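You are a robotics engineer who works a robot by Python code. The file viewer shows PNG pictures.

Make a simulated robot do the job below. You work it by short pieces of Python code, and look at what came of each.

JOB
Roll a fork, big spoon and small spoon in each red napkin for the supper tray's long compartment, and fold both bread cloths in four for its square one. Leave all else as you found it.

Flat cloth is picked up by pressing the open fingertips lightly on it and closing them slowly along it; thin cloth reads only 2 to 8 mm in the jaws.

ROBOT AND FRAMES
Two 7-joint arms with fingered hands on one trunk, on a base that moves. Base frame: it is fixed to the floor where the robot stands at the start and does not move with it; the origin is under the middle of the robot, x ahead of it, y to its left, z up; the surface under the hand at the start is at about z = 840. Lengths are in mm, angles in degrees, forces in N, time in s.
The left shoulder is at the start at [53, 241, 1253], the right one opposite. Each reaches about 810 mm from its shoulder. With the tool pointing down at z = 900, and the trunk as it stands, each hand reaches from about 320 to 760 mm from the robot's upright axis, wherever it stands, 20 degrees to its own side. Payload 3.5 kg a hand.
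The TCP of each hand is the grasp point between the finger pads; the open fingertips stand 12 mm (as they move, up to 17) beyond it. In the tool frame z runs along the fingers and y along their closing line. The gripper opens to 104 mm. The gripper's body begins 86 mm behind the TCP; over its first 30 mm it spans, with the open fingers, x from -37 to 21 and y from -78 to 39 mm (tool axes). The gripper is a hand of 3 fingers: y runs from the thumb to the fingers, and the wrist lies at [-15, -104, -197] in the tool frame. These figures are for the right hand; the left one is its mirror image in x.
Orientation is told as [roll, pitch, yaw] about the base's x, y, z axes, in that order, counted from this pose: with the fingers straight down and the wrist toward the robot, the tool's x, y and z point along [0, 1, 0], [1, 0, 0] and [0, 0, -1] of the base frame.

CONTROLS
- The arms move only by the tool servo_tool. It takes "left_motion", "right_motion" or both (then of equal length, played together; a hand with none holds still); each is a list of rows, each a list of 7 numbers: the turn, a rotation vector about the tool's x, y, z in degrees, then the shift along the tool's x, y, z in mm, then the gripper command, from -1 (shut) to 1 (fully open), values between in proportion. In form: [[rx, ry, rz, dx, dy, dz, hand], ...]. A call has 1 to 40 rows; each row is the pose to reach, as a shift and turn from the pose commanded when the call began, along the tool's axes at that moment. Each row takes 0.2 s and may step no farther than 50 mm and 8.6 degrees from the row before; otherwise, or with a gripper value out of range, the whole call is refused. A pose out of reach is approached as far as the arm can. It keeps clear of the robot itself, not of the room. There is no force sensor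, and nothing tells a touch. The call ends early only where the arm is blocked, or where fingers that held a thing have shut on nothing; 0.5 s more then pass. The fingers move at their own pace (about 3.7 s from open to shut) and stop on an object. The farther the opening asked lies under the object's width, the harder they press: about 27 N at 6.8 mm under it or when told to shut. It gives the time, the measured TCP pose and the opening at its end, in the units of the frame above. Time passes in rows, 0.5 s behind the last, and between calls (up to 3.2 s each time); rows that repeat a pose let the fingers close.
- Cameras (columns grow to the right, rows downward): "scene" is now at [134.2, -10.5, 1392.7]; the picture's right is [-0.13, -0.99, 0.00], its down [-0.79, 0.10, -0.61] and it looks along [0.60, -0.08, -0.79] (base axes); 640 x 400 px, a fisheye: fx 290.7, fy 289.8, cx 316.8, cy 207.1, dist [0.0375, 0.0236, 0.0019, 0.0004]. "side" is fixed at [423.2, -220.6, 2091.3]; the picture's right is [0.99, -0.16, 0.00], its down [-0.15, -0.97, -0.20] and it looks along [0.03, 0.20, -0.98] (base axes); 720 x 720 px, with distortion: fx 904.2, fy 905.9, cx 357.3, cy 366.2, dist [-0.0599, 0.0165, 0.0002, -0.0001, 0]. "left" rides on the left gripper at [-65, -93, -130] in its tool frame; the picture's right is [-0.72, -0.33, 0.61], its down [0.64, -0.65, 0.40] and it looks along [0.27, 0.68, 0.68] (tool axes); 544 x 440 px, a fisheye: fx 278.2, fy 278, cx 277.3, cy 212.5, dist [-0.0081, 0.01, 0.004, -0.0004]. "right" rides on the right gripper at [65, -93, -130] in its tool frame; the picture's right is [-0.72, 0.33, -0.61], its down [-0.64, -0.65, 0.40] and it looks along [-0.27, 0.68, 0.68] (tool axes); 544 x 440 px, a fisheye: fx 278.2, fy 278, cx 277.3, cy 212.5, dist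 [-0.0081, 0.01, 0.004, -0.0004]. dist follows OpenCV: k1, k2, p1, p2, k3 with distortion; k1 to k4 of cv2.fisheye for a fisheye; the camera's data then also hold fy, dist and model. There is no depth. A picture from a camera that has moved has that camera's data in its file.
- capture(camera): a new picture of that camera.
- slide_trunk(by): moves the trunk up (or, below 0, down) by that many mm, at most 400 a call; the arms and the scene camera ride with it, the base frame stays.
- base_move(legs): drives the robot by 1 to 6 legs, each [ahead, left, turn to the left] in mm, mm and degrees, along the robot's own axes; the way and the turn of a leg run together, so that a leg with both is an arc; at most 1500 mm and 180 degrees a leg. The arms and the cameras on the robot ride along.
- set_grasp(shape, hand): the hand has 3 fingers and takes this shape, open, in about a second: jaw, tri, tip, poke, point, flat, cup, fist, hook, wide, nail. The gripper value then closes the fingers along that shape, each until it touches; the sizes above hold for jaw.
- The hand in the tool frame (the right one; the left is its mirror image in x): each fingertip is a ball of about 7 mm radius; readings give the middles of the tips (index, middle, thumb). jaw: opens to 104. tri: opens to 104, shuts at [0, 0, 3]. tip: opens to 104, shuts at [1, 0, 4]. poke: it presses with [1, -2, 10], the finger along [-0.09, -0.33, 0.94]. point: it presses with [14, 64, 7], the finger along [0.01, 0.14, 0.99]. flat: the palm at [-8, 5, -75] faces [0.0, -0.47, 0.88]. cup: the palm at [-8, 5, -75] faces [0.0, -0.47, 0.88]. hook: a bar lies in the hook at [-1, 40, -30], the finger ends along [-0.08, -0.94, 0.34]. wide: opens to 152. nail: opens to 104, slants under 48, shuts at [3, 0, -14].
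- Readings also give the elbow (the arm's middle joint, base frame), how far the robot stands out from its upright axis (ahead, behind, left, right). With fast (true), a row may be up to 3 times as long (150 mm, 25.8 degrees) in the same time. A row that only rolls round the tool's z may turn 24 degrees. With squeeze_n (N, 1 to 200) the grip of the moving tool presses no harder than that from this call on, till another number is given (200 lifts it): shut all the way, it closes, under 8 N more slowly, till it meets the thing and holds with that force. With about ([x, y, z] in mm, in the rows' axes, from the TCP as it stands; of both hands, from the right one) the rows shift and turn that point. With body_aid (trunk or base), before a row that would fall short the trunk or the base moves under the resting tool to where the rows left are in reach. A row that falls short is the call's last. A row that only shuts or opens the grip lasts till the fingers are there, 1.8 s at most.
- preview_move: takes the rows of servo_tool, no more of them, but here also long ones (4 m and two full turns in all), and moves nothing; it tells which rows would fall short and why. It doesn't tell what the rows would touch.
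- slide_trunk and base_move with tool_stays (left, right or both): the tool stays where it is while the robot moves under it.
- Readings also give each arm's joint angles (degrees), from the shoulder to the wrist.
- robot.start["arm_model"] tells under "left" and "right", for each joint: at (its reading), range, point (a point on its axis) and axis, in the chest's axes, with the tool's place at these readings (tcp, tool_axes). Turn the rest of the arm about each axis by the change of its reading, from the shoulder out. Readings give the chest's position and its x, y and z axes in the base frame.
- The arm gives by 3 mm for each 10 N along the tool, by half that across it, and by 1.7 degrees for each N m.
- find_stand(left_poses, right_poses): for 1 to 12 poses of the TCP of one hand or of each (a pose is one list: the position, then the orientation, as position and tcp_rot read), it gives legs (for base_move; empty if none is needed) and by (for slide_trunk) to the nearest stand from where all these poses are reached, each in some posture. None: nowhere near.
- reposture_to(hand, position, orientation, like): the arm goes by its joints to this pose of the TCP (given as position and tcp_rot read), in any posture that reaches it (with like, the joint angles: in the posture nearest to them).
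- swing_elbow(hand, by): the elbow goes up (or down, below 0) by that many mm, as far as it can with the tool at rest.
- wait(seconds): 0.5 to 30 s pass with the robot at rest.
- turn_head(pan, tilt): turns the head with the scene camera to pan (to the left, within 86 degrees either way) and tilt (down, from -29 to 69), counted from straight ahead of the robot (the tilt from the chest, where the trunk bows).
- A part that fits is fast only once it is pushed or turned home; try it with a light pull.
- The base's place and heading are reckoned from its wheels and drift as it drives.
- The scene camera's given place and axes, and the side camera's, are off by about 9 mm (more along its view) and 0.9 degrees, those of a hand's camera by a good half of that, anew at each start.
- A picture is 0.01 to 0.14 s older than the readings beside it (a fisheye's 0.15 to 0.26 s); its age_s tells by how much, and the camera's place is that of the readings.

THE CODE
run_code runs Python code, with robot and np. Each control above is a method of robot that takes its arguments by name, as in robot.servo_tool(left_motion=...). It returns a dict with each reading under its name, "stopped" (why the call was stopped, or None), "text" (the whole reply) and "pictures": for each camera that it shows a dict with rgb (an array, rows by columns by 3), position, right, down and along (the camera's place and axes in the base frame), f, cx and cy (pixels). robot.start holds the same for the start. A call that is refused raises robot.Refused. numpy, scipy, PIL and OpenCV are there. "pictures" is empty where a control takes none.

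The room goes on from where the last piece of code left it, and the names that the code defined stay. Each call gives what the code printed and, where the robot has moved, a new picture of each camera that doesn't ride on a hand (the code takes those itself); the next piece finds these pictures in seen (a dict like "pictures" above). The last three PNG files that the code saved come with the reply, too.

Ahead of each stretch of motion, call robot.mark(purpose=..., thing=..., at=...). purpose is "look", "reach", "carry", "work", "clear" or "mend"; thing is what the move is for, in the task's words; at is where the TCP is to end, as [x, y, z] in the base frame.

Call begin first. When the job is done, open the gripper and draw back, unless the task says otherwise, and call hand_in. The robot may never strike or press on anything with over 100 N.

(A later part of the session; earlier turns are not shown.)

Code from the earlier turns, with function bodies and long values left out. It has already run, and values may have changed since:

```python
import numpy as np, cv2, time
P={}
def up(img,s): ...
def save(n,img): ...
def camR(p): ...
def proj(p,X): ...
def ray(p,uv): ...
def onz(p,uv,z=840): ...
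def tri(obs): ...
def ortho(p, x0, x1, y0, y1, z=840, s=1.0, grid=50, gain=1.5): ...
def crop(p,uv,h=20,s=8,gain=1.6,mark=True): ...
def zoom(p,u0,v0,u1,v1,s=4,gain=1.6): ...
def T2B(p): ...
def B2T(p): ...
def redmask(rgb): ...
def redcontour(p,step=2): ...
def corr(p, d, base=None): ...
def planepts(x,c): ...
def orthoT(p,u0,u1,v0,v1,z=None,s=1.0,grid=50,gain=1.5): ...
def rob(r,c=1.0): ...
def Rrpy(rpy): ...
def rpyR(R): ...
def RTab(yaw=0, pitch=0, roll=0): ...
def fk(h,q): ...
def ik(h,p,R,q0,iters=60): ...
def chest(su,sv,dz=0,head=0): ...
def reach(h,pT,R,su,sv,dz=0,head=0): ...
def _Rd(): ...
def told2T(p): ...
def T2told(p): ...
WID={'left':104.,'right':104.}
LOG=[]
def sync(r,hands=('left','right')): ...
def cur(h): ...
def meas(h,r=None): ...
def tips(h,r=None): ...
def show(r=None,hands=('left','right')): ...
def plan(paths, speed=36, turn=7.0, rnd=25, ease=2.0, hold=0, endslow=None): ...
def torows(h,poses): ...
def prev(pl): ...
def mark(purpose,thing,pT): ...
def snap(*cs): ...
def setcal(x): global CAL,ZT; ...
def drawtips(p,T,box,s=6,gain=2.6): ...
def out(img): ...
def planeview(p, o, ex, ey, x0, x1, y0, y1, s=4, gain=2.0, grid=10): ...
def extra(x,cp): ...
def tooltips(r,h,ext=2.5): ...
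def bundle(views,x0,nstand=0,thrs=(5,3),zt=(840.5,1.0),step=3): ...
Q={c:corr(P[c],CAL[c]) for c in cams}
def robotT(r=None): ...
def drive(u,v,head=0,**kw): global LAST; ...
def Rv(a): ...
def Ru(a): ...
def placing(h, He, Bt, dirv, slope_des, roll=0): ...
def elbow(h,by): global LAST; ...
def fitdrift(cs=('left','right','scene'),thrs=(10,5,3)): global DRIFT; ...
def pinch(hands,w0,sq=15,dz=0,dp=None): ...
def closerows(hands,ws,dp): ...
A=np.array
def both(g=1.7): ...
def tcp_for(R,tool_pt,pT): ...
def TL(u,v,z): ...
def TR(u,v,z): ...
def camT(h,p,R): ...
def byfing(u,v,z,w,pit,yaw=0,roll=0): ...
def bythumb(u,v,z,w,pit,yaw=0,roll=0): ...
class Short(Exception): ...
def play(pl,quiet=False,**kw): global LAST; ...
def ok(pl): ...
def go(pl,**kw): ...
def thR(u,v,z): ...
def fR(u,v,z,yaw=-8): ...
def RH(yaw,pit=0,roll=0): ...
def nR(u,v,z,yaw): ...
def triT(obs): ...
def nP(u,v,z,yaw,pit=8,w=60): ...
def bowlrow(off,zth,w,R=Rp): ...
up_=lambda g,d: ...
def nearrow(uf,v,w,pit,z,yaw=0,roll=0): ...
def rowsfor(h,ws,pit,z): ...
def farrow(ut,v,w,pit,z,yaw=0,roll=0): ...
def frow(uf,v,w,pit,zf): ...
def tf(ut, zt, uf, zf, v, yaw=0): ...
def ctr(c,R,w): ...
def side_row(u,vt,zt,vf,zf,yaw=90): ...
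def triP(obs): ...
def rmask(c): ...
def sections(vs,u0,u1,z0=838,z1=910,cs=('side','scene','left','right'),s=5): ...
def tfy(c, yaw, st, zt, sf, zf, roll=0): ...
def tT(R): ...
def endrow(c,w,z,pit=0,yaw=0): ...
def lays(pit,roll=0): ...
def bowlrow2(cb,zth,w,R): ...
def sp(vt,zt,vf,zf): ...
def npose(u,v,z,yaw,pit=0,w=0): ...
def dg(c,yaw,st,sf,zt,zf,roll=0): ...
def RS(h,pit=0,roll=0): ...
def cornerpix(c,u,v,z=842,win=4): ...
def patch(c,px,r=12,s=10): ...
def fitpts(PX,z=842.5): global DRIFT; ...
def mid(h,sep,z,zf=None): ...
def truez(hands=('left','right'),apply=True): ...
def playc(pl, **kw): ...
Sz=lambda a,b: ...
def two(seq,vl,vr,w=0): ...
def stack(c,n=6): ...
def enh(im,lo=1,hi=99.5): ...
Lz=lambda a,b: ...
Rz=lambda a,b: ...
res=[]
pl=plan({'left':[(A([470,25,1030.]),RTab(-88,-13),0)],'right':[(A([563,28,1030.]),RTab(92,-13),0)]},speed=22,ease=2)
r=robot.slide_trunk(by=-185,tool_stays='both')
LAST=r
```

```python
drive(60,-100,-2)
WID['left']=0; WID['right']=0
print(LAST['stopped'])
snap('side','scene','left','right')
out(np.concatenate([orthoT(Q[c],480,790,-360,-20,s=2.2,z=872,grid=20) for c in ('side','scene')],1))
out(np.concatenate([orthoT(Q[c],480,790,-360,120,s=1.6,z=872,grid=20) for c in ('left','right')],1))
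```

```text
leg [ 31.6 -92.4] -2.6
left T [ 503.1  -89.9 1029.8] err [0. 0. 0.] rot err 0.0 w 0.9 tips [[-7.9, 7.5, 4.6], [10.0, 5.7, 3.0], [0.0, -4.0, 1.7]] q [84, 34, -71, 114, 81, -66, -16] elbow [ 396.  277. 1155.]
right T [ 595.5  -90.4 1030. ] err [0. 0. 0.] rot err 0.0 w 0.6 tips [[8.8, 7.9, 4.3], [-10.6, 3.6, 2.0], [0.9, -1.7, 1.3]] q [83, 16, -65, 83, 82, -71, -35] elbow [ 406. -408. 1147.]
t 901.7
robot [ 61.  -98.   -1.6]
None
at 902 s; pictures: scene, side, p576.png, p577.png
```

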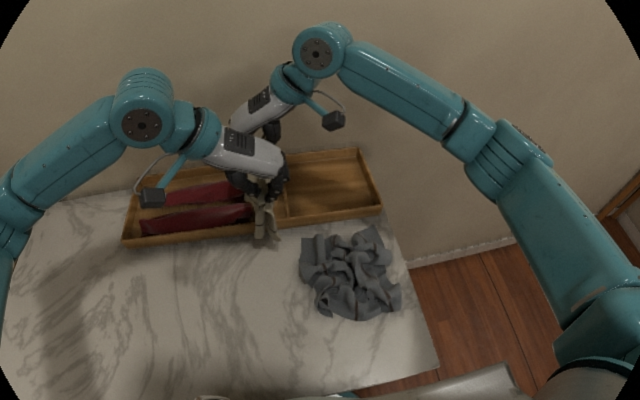

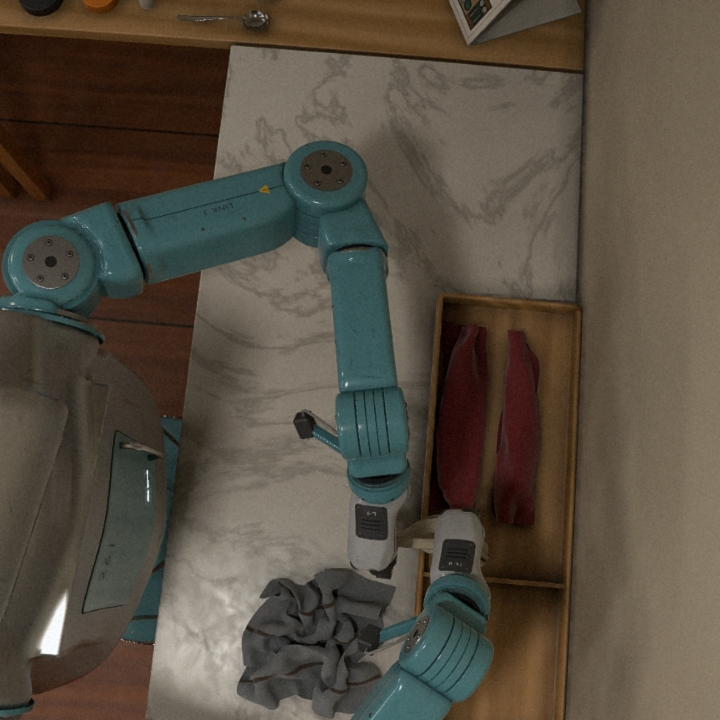

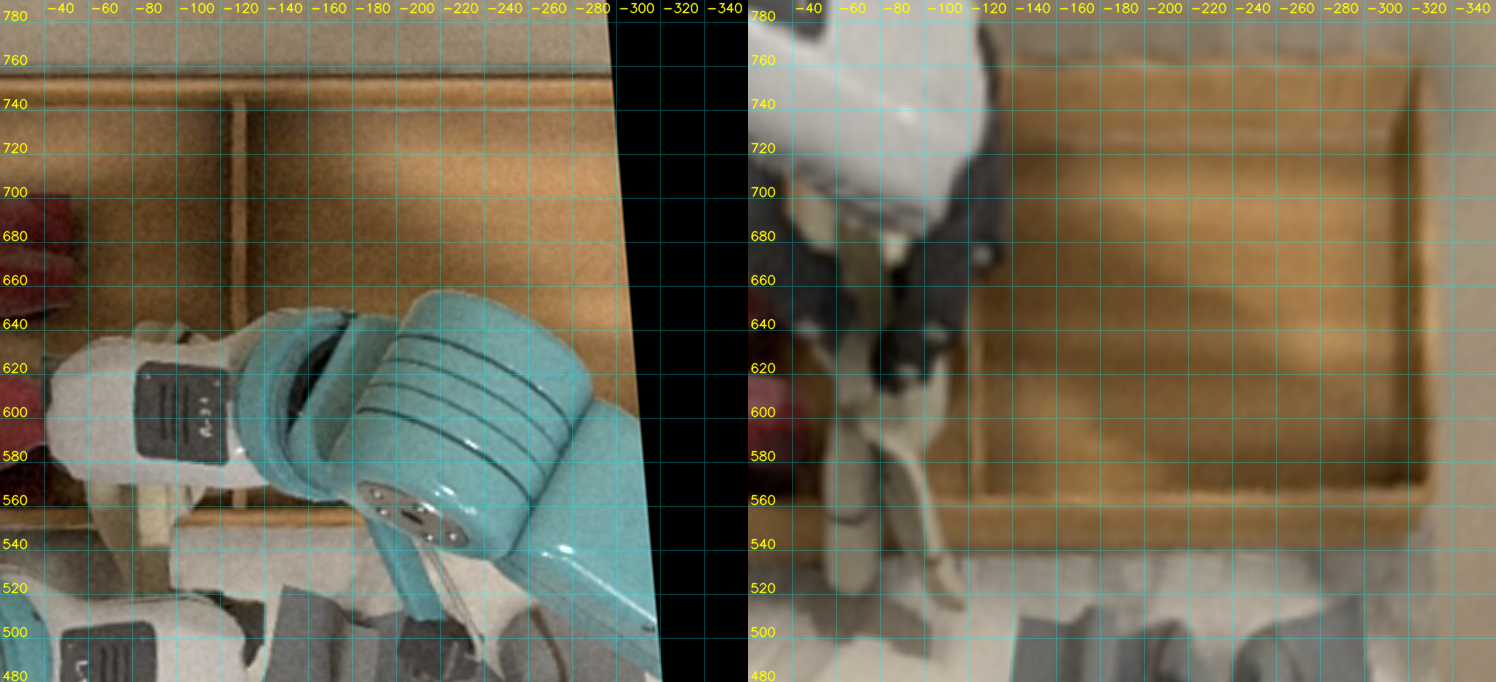

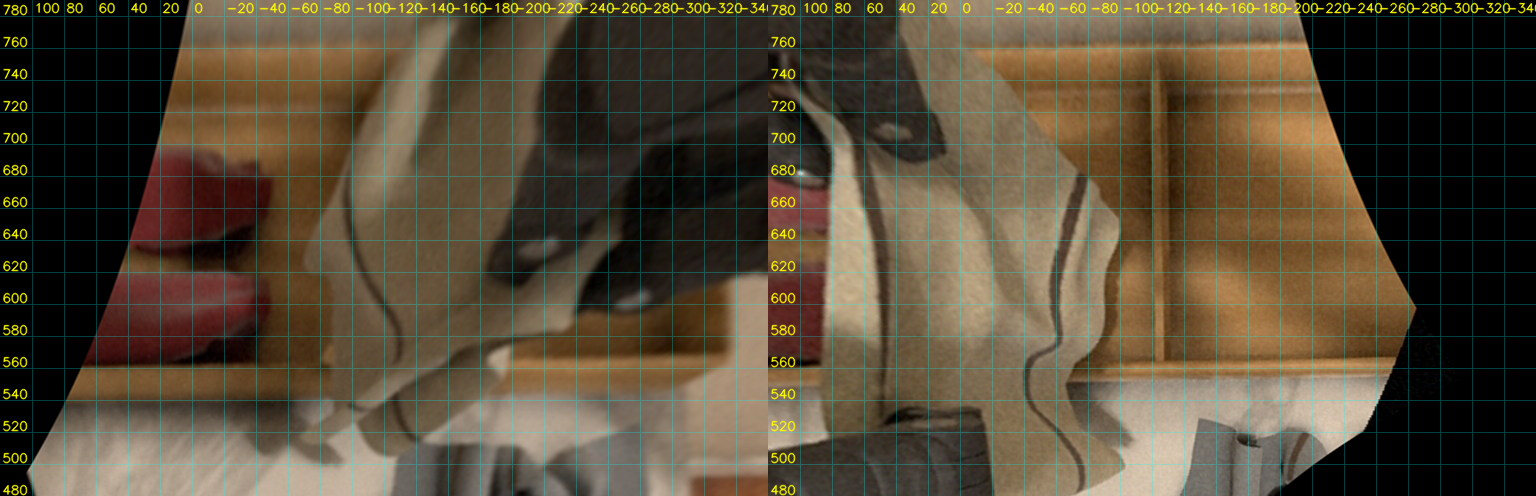

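```python
def opp(seq,uL,uR,pit=-13,w=0):
    return {'left':[(A([uL,v,z],float),RTab(-90,pit),w) for v,z in seq],'right':[(A([uR,v,z],float),RTab(90,pit),w) for v,z in seq]}
seq=[(-88,1022),(-92,992),(-165,984),(-215,945),(-248,905),(-268,882)]
pl=plan(opp(seq,599,692),speed=[22,14,18,18,15,9],ease=1.5)
mark('carry','beige bread cloth',(692,-268,882))
go(pl,squeeze_n=27)
snap('side','scene','left','right'); both(1.6)
out(enh(zoom(P['scene'],240,110,440,270,s=6,gain=1.3)))
```

```text
23 rows: every row is in reach
left T [ 599.  -267.6  882. ] err [0.  0.4 0. ] rot err 0.1 w 0.9 tips [[-7.9, 7.5, 4.6], [10.0, 5.7, 3.0], [0.0, -4.0, 1.7]] q [79, -7, -86, 52, 83, -46, -39] elbow [ 411.   64. 1117.]
right T [ 691.3 -268.   882.8] err [-0.7 -0.   0.8] rot err 0.2 w 0.6 tips [[8.8, 7.9, 4.3], [-10.6, 3.6, 2.0], [0.9, -1.7, 1.3]] q [73, 19, -58, 43, 92, -69, -86] elbow [ 388. -426. 1102.]
t 907.2
at 907 s; pictures: scene, side, p578.png, p579.png
```

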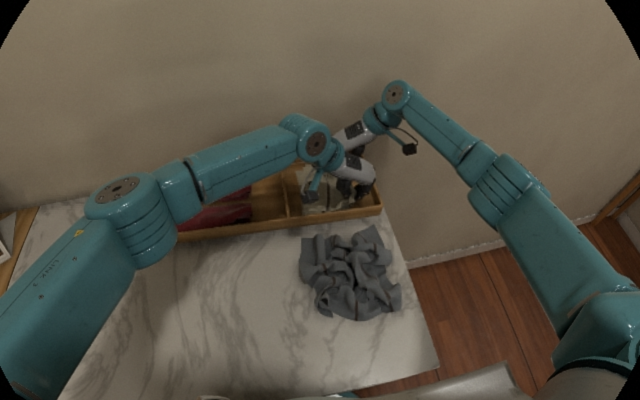

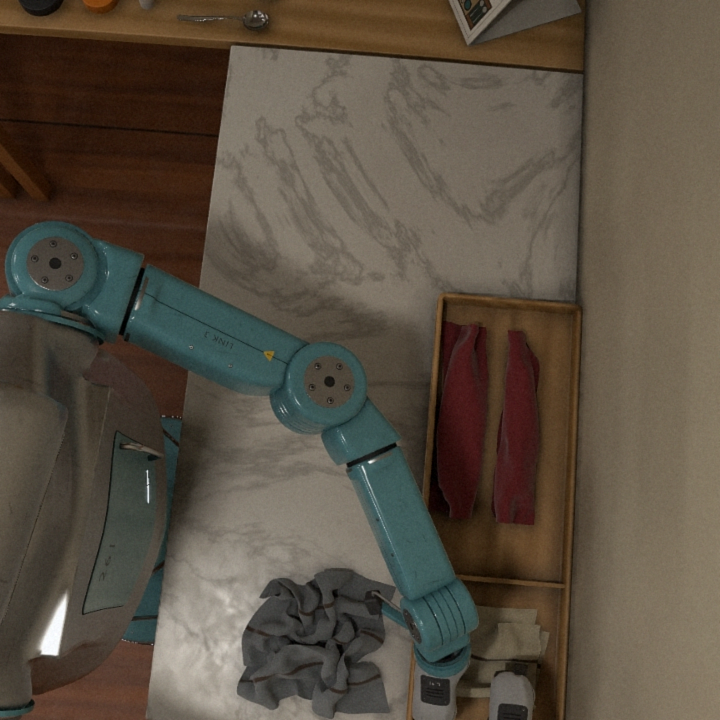

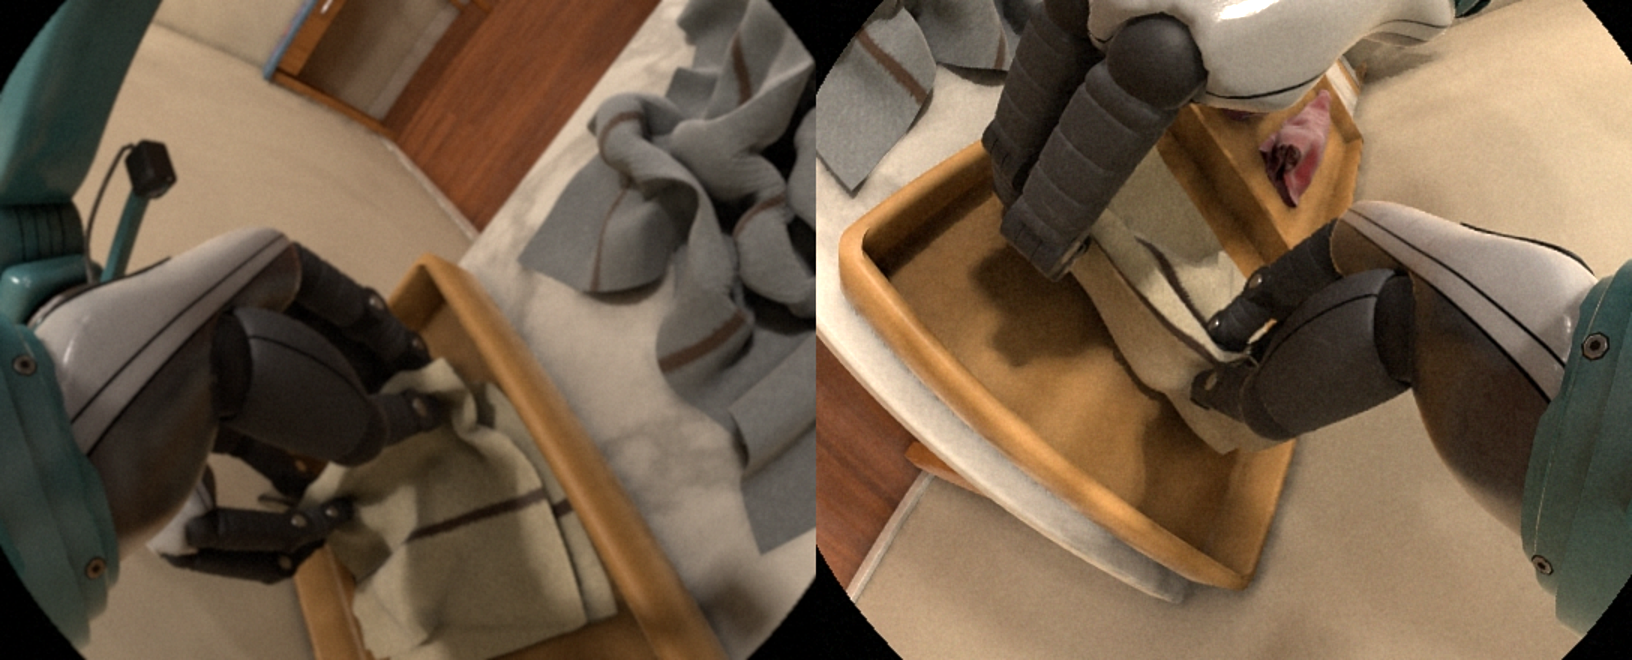

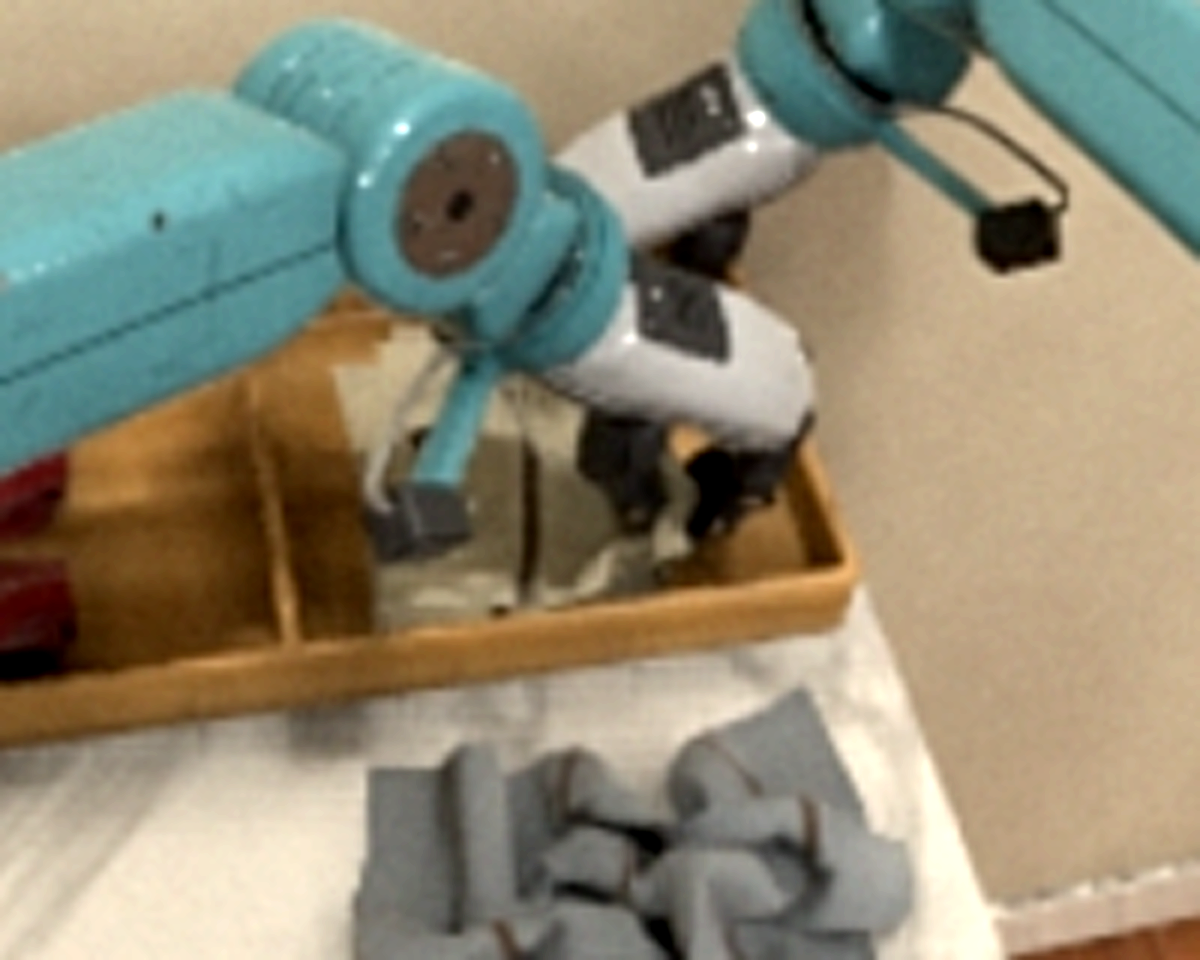

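```python
pl=plan(opp([(-277,865)],600,692),speed=7,ease=1.0)
go(pl,squeeze_n=27)
mark('clear','beige bread cloth',(670,-262,940))
a=opp([(-277,870)],600,692,w=24); b=opp([(-275,900)],598,690,w=28); c=opp([(-262,945)],575,672,w=32)
pl=plan({h:a[h]+b[h]+c[h] for h in a},speed=[6,12,20],ease=1.2); go(pl)
snap('side','scene','left','right'); both(1.6)
out(np.concatenate([enh(orthoT(Q[c],530,780,-340,-100,s=2.2,z=852,grid=20)) for c in ('side','left','right')],1))
```

```text
4 rows: every row is in reach
left T [ 600.1 -276.6  865.7] err [0.1 0.4 0.7] rot err 0.2 w 0.9 tips [[-7.9, 7.5, 4.6], [10.0, 5.7, 3.0], [0.0, -4.0, 1.7]] q [77, -11, -85, 45, 84, -45, -43] elbow [ 403.   46. 1110.]
right T [ 692.1 -276.5  866.9] err [0.1 0.5 1.9] rot err 0.2 w 0.6 tips [[8.8, 7.9, 4.3], [-10.6, 3.6, 2.0], [0.9, -1.7, 1.3]] q [72, 18, -57, 39, 92, -68, -90] elbow [ 388. -421. 1098.]
t 908.3
11 rows: every row is in reach
left T [ 575.  -261.4  944.7] err [ 0.   0.6 -0.3] rot err 0.1 w 29.8 tips [[-5.8, 22.5, 4.5], [10.7, 23.4, 3.3], [0.5, -25.0, 2.9]] q [86, -1, -86, 68, 80, -50, -25] elbow [ 425.   96. 1150.]
right T [ 671.8 -261.9  945.5] err [-0.2  0.1  0.5] rot err 0.2 w 30.4 tips [[6.5, 23.4, 3.3], [-11.1, 23.3, 4.5], [-0.2, -23.3, 2.8]] q [75, 26, -59, 60, 92, -72, -72] elbow [ 379. -462. 1118.]
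t 911.2
at 911 s; pictures: scene, side, p580.png, p581.png
```

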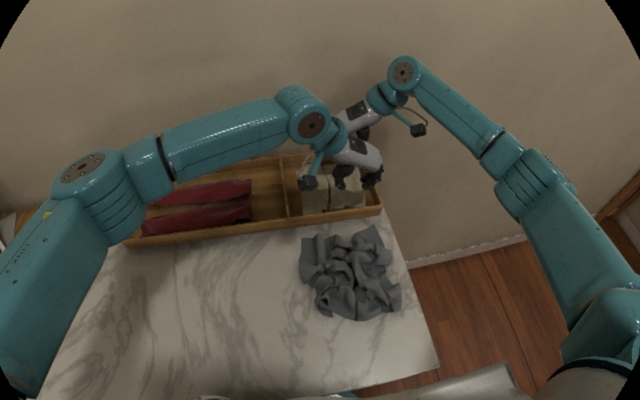

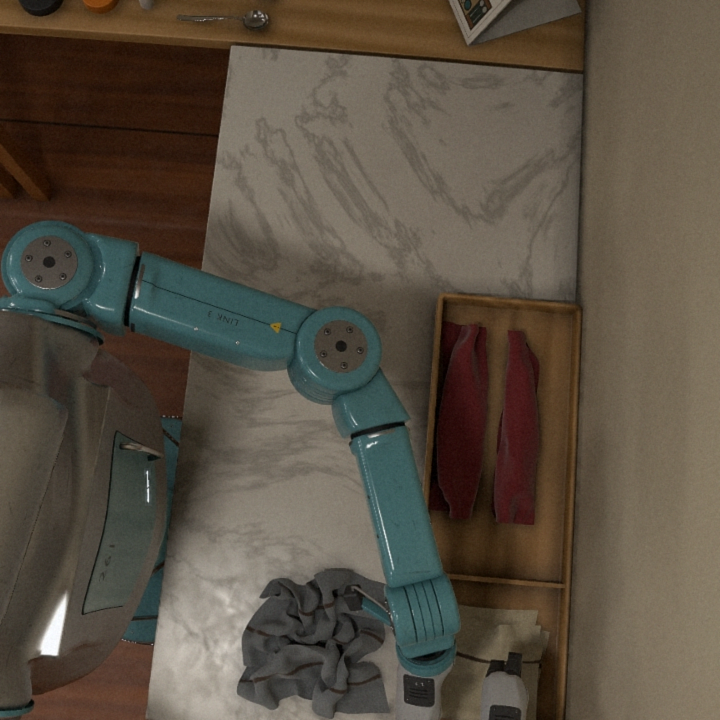

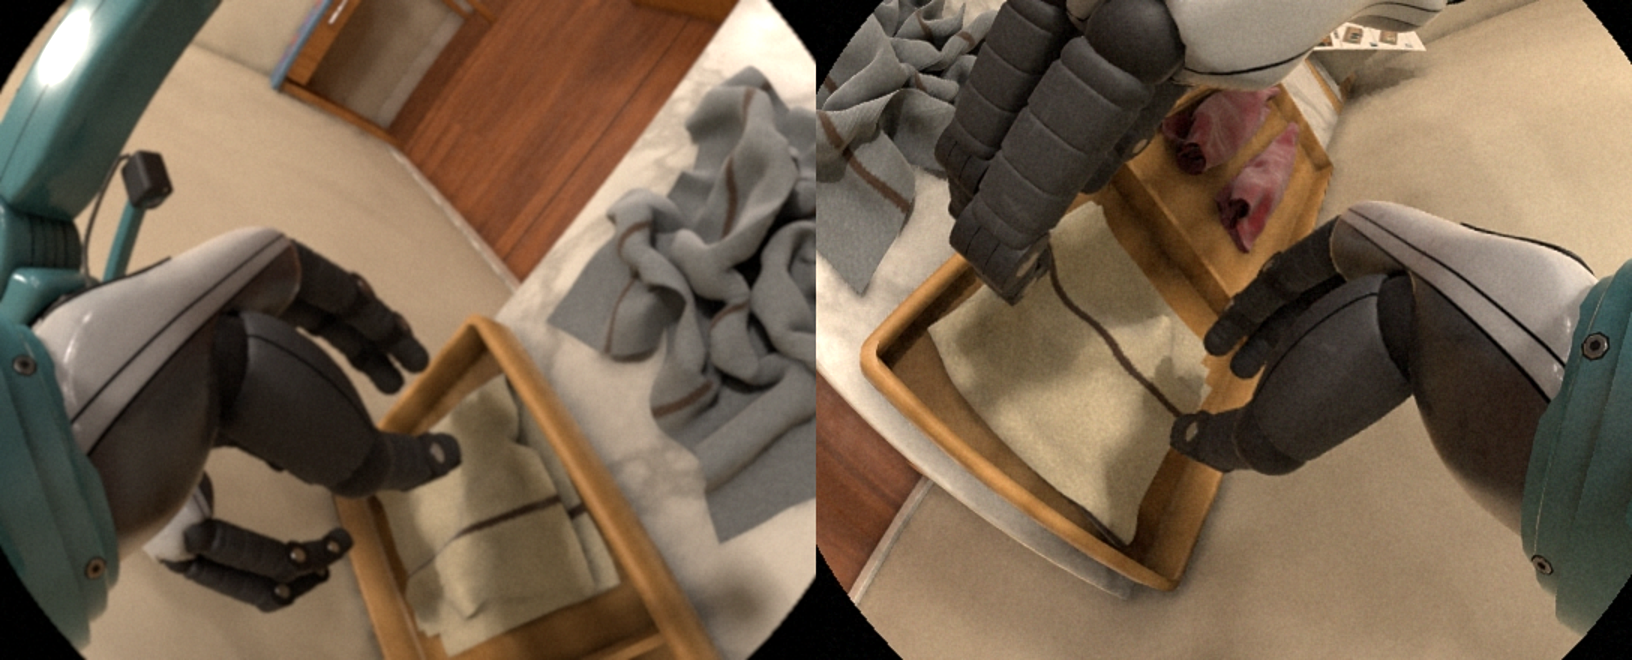

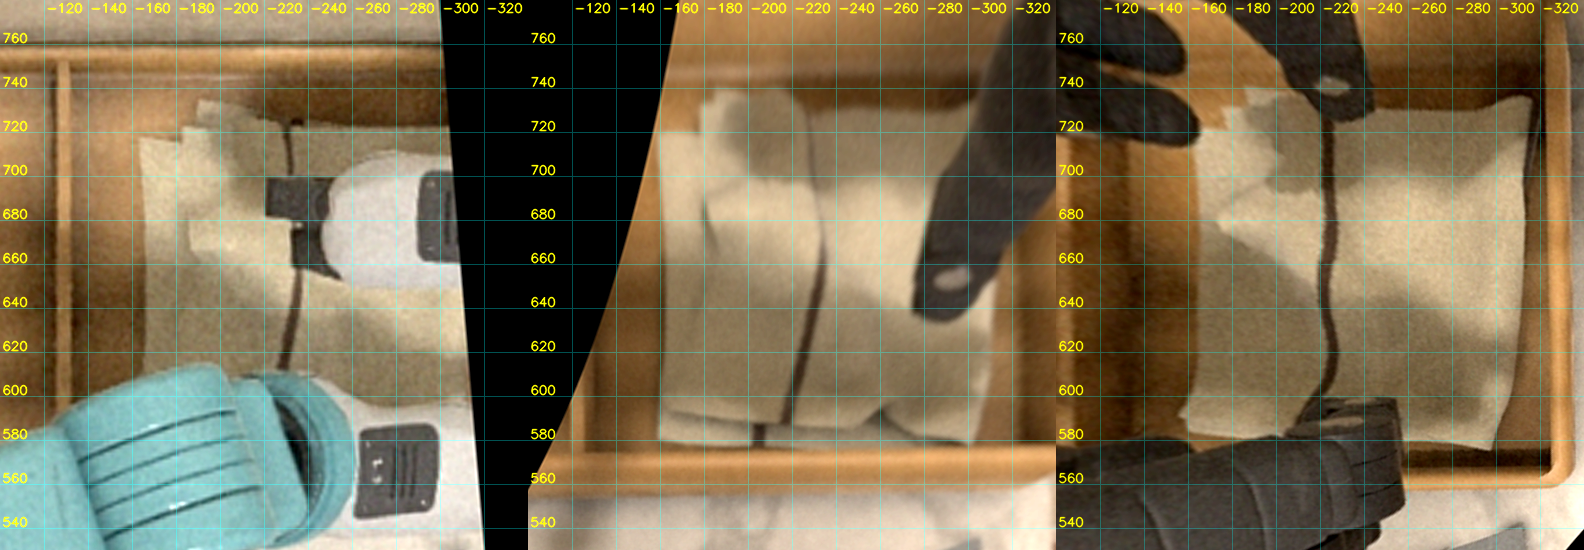

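```python
for c in ('side','left','right','scene'): stack(c,5)
out(np.concatenate([enh(zoom(P['left'],230,230,440,440,s=4,gain=1.3)),enh(zoom(P['right'],70,130,280,340,s=4,gain=1.3))],1))
out(np.concatenate([enh(orthoT(Q['side'],640,760,-250,-140,s=7,z=852,grid=20)),enh(orthoT(Q['right'],640,760,-250,-140,s=7,z=852,grid=20))],1))
out(np.concatenate([enh(orthoT(Q[c],300,560,-350,-110,s=3.3,z=845,grid=20)) for c in ('side','scene')],1))
```

```text
at 911 s; pictures: p582.png, p583.png, p584.png
```

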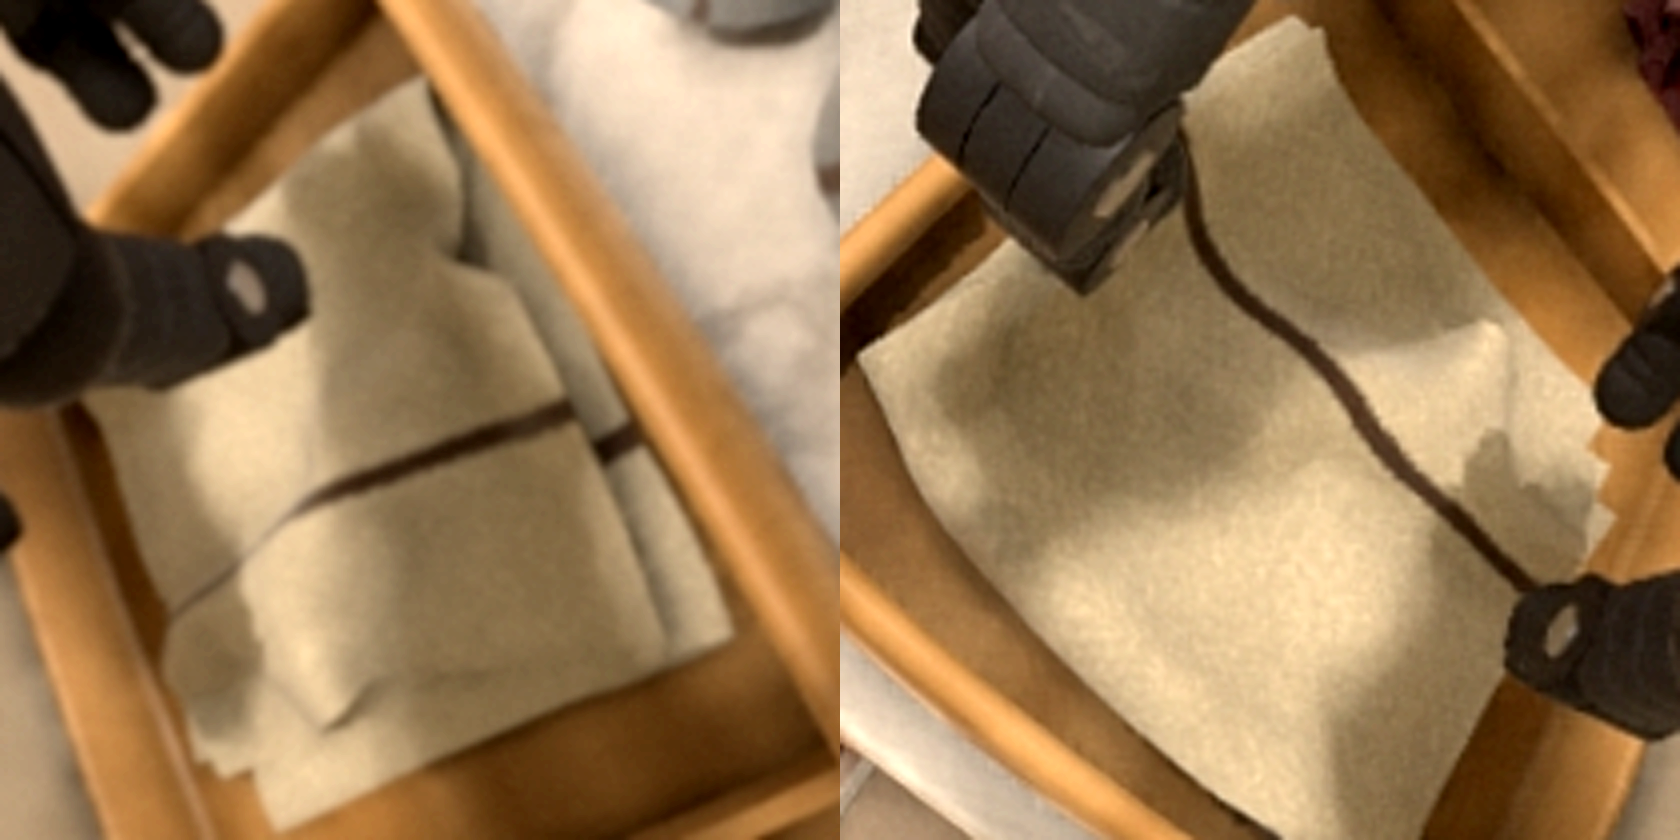

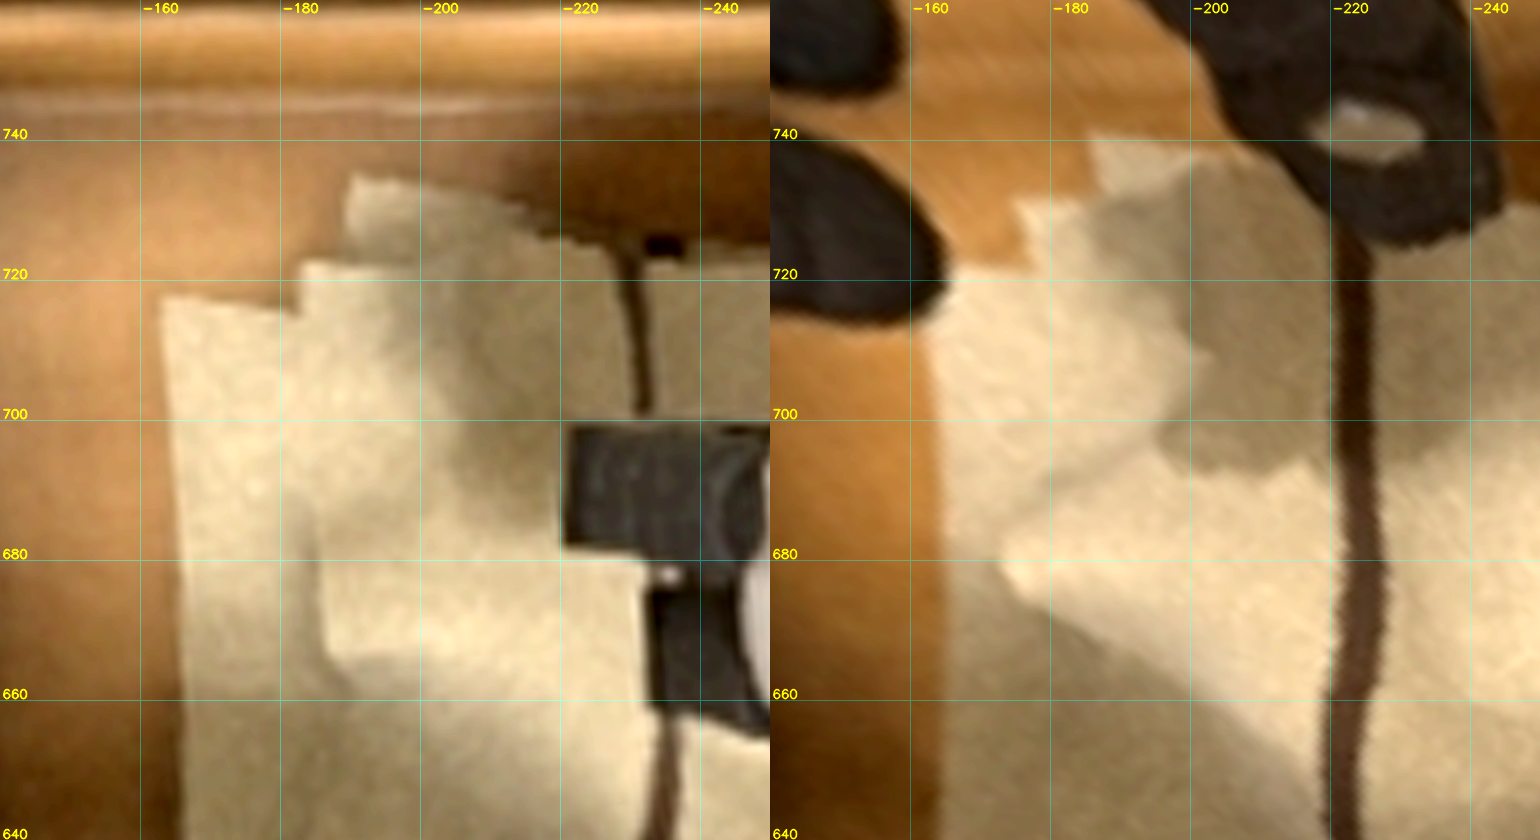

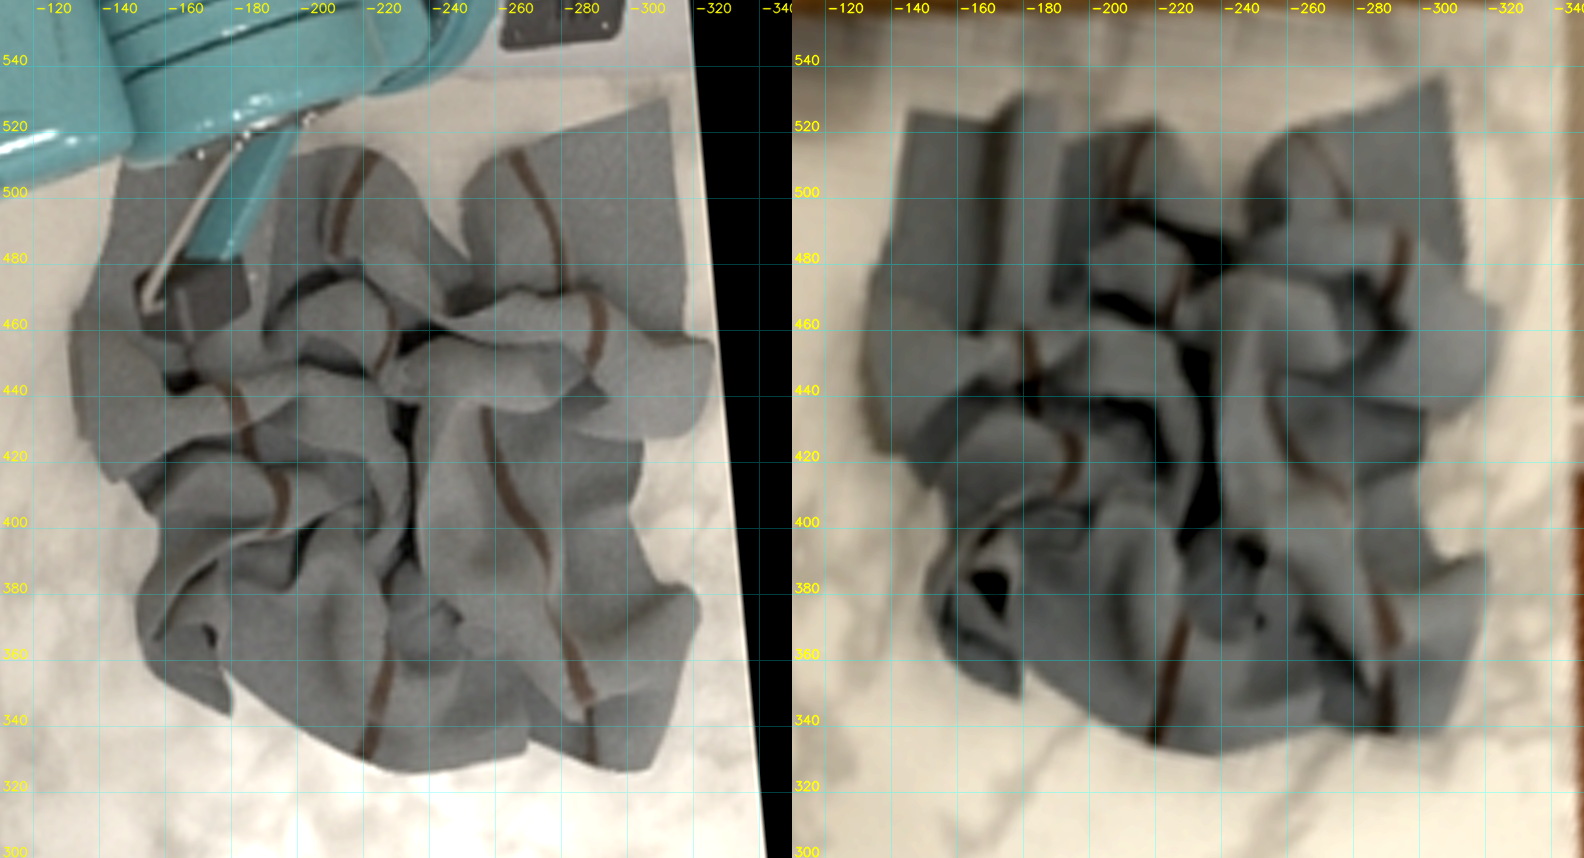

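```python
poses=[('left',(441,-150,862),RTab(-20)),('right',(445,-308,862),RTab(20)),
       ('left',(340,-30,875),RTab(0)),('right',(340,-270,875),RTab(0)),
       ('left',(255,25,852),RTab(0)),('right',(255,-245,852),RTab(0)),
       ('left',(340,25,975),RTab(0)),('right',(340,-245,975),RTab(0)),
       ('left',(505,25,875),RTab(0,15)),('right',(505,-245,875),RTab(0,15))]
for su in (-10,-30,-50):
  for dz in (80,110,140):
    print(su,dz,[round(reach(h,A(p,float),R,su,-105,dz,0)[0]) for h,p,R in poses])
```

```text
-10 80 [31, 43, 28, 22, 19, 18, 7, 7, 44, 44]
-10 110 [30, 49, 34, 28, 25, 25, 12, 11, 43, 45]
-10 140 [28, 55, 40, 34, 32, 32, 17, 16, 41, 42]
-30 80 [30, 47, 31, 25, 21, 20, 11, 10, 43, 44]
-30 110 [28, 53, 37, 30, 27, 26, 15, 14, 41, 42]
-30 140 [26, 60, 42, 37, 34, 33, 20, 19, 38, 39]
-50 80 [28, 52, 34, 28, 23, 22, 14, 14, 40, 41]
-50 110 [26, 58, 39, 33, 29, 28, 18, 18, 37, 39]
-50 140 [24, 59, 44, 40, 36, 35, 23, 22, 34, 35]
at 911 s; pictures: none, as the robot has not moved
```

```python
mark('reach','grey bread cloth',(445,-308,925))
drive(-30,-105,0)
print(cur('left')[0],cur('right')[0])
pl=plan({'left':[(A([462,-175,940.]),RTab(-70,-8),45),(A([441,-148,925.]),RTab(-20),50)],'right':[(A([540,-305,945.]),RTab(72,-8),45),(A([445,-310,925.]),RTab(20),50)]},speed=24,turn=8,ease=2); go(pl)
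r=robot.slide_trunk(by=175,tool_stays='both'); LAST=r; LOG.append(r); print(r['stopped']); sync(r); show(r)
for c in ('side','left','right','scene'): stack(c,4)
both(1.6)
out(np.concatenate([enh(orthoT(Q[c],300,580,-360,-100,s=2.0,z=843,grid=20)) for c in ('left','right','scene')],1))
```

```text
leg [-91.1  -7.9] 1.6
left T [ 487.5 -251.7  945.8] err [0. 0. 0.] rot err 0.0 w 29.8 tips [[-5.8, 22.5, 4.5], [10.7, 23.4, 3.3], [0.5, -25.0, 2.9]] q [86, -1, -86, 68, 80, -51, -25] elbow [ 328.  101. 1150.]
right T [ 584.3 -249.1  945.8] err [0. 0. 0.] rot err 0.0 w 30.4 tips [[6.5, 23.4, 3.3], [-11.1, 23.3, 4.5], [-0.2, -23.3, 2.8]] q [75, 26, -59, 60, 92, -72, -72] elbow [ 298. -458. 1118.]
t 912.6
robot [ -30.5 -102.6   -0.1]
[ 487.47238134 -251.73551612  945.8       ] [ 584.28252781 -249.14987509  945.8       ]
12 rows: every row is in reach
left T [ 440.9 -148.5  925. ] err [-0.1 -0.5  0. ] rot err 0.1 w 48.4 tips [[-6.2, 31.0, 3.8], [10.5, 32.8, 3.5], [0.0, -33.5, 3.0]] q [76, 14, -84, 104, 36, -82, 69] elbow [ 314.  178. 1105.]
right T [ 444.7 -310.6  924.8] err [-0.3 -0.6 -0.2] rot err 0.1 w 48.4 tips [[6.1, 31.0, 3.6], [-11.1, 31.3, 3.1], [0.0, -33.0, 2.8]] q [56, 56, -58, 122, 46, -69, 41] elbow [ 183. -581. 1093.]
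t 915.4
None
left T [ 441.3 -147.7  924.5] err [0. 0. 0.] rot err 0.0 w 48.4 tips [[-6.2, 31.0, 3.8], [10.5, 32.8, 3.5], [0.0, -33.5, 3.0]] q [58, 8, -96, 74, 24, -55, 70] elbow [ 250.  146. 1217.]
right T [ 445.  -310.3  924.5] err [0. 0. 0.] rot err 0.0 w 48.4 tips [[6.1, 31.0, 3.6], [-11.1, 31.3, 3.1], [0.0, -33.0, 2.8]] q [40, 44, -67, 93, 31, -44, 37] elbow [ 150. -535. 1206.]
t 918.5
at 919 s; pictures: scene, side, p585.png, p586.png
```

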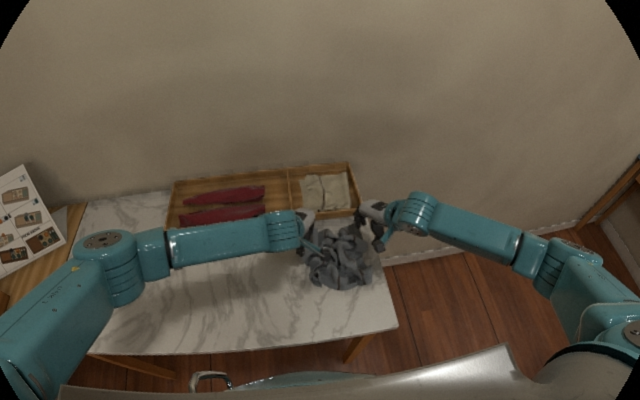

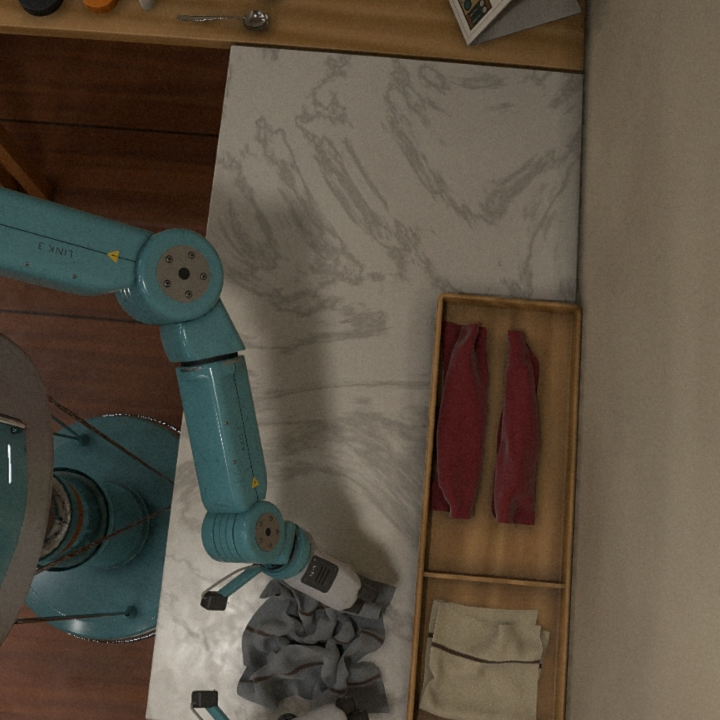

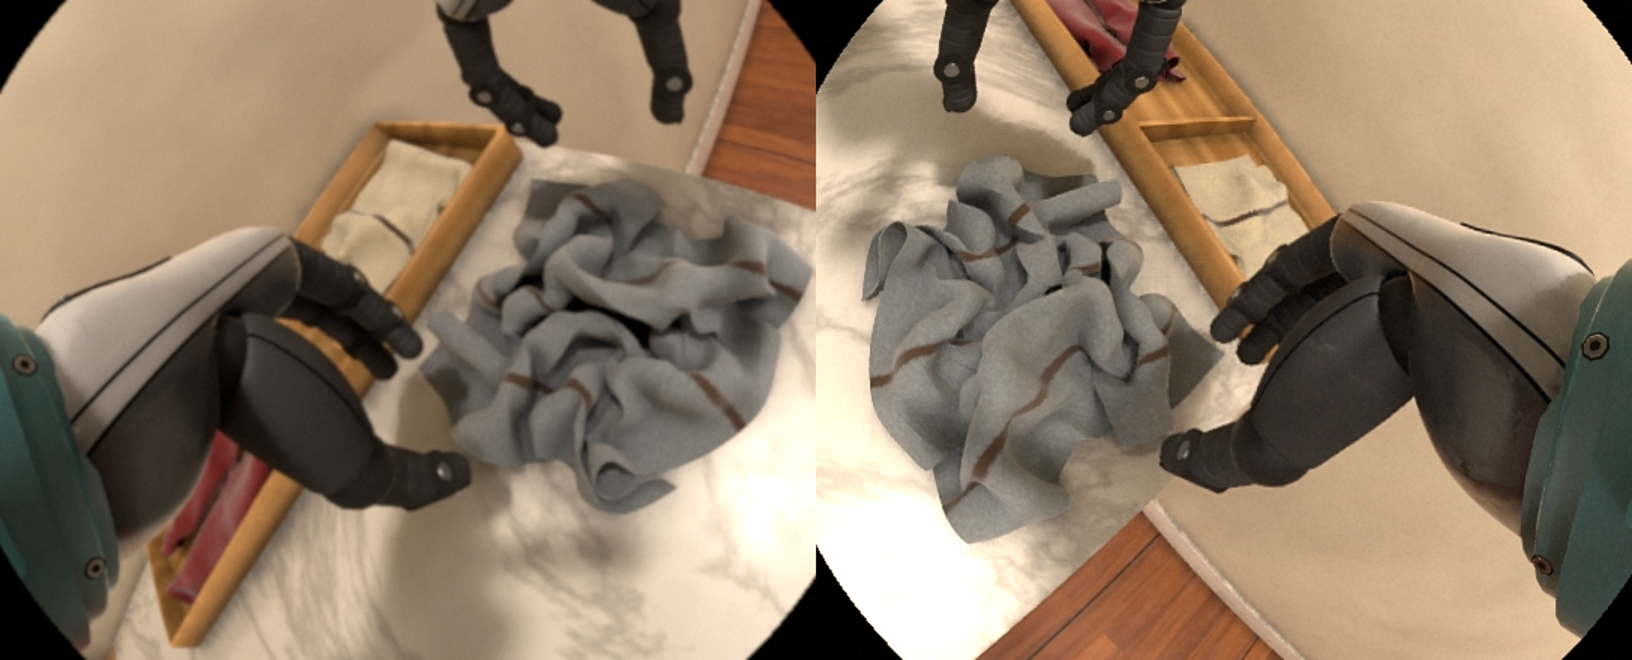

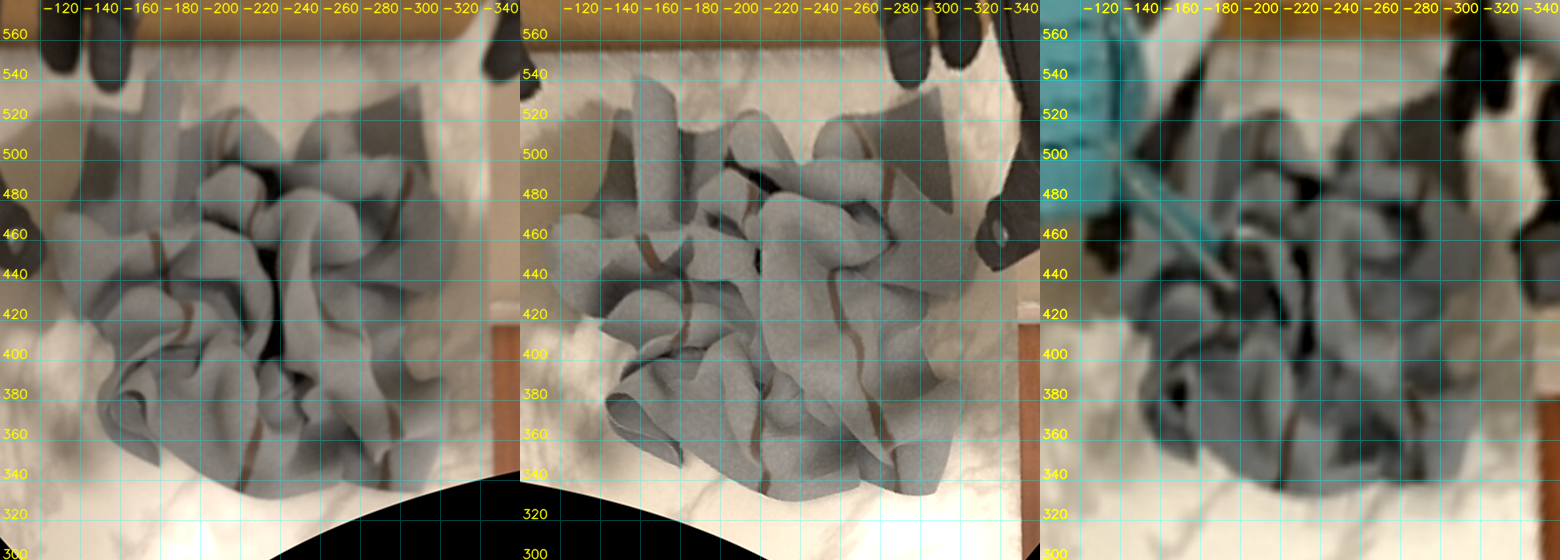

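```python
C={'left':(449,-150),'right':(452,-306)}; Y={'left':-19,'right':19}
mark('reach','grey bread cloth',mid('right',15,853)[0])
pl=plan({h:[mid(h,64,885),mid(h,62,854),mid(h,16,853)] for h in C},speed=[16,10,8],ease=1.0)
for h in C: pl[h]+=[(pl[h][-1][0],pl[h][-1][1],0)]*3
playc(pl,squeeze_n=27)
print(tips('left').round(1),tips('right').round(1))
snap('side','scene','left','right'); both(1.6)
```

```text
left T [ 449.3 -150.1  856.6] err [ 0.2 -0.1  0. ] rot err 0.2 w 1.6 tips [[-7.0, 5.0, 3.7], [10.9, 8.2, 4.3], [2.4, 3.4, -1.8]] q [50, 1, -96, 57, 13, -43, 74] elbow [ 223.  114. 1184.]
right T [ 452.1 -305.5  856.9] err [0.  0.5 0.3] rot err 0.4 w 0.0 tips [[7.0, 2.9, 3.3], [-10.0, 2.0, 3.4], [-0.1, -7.4, 4.1]] q [33, 36, -66, 78, 22, -32, 39] elbow [ 144. -503. 1171.]
t 923.3
[[ 451.9 -158.5  853.2]
 [ 460.8 -142.6  852.7]
 [ 453.2 -148.9  858.6]] [[ 452.8 -297.9  853.8]
 [ 457.4 -314.2  853.6]
 [ 445.4 -307.9  852.4]]
at 923 s; pictures: scene, side, p587.png
```

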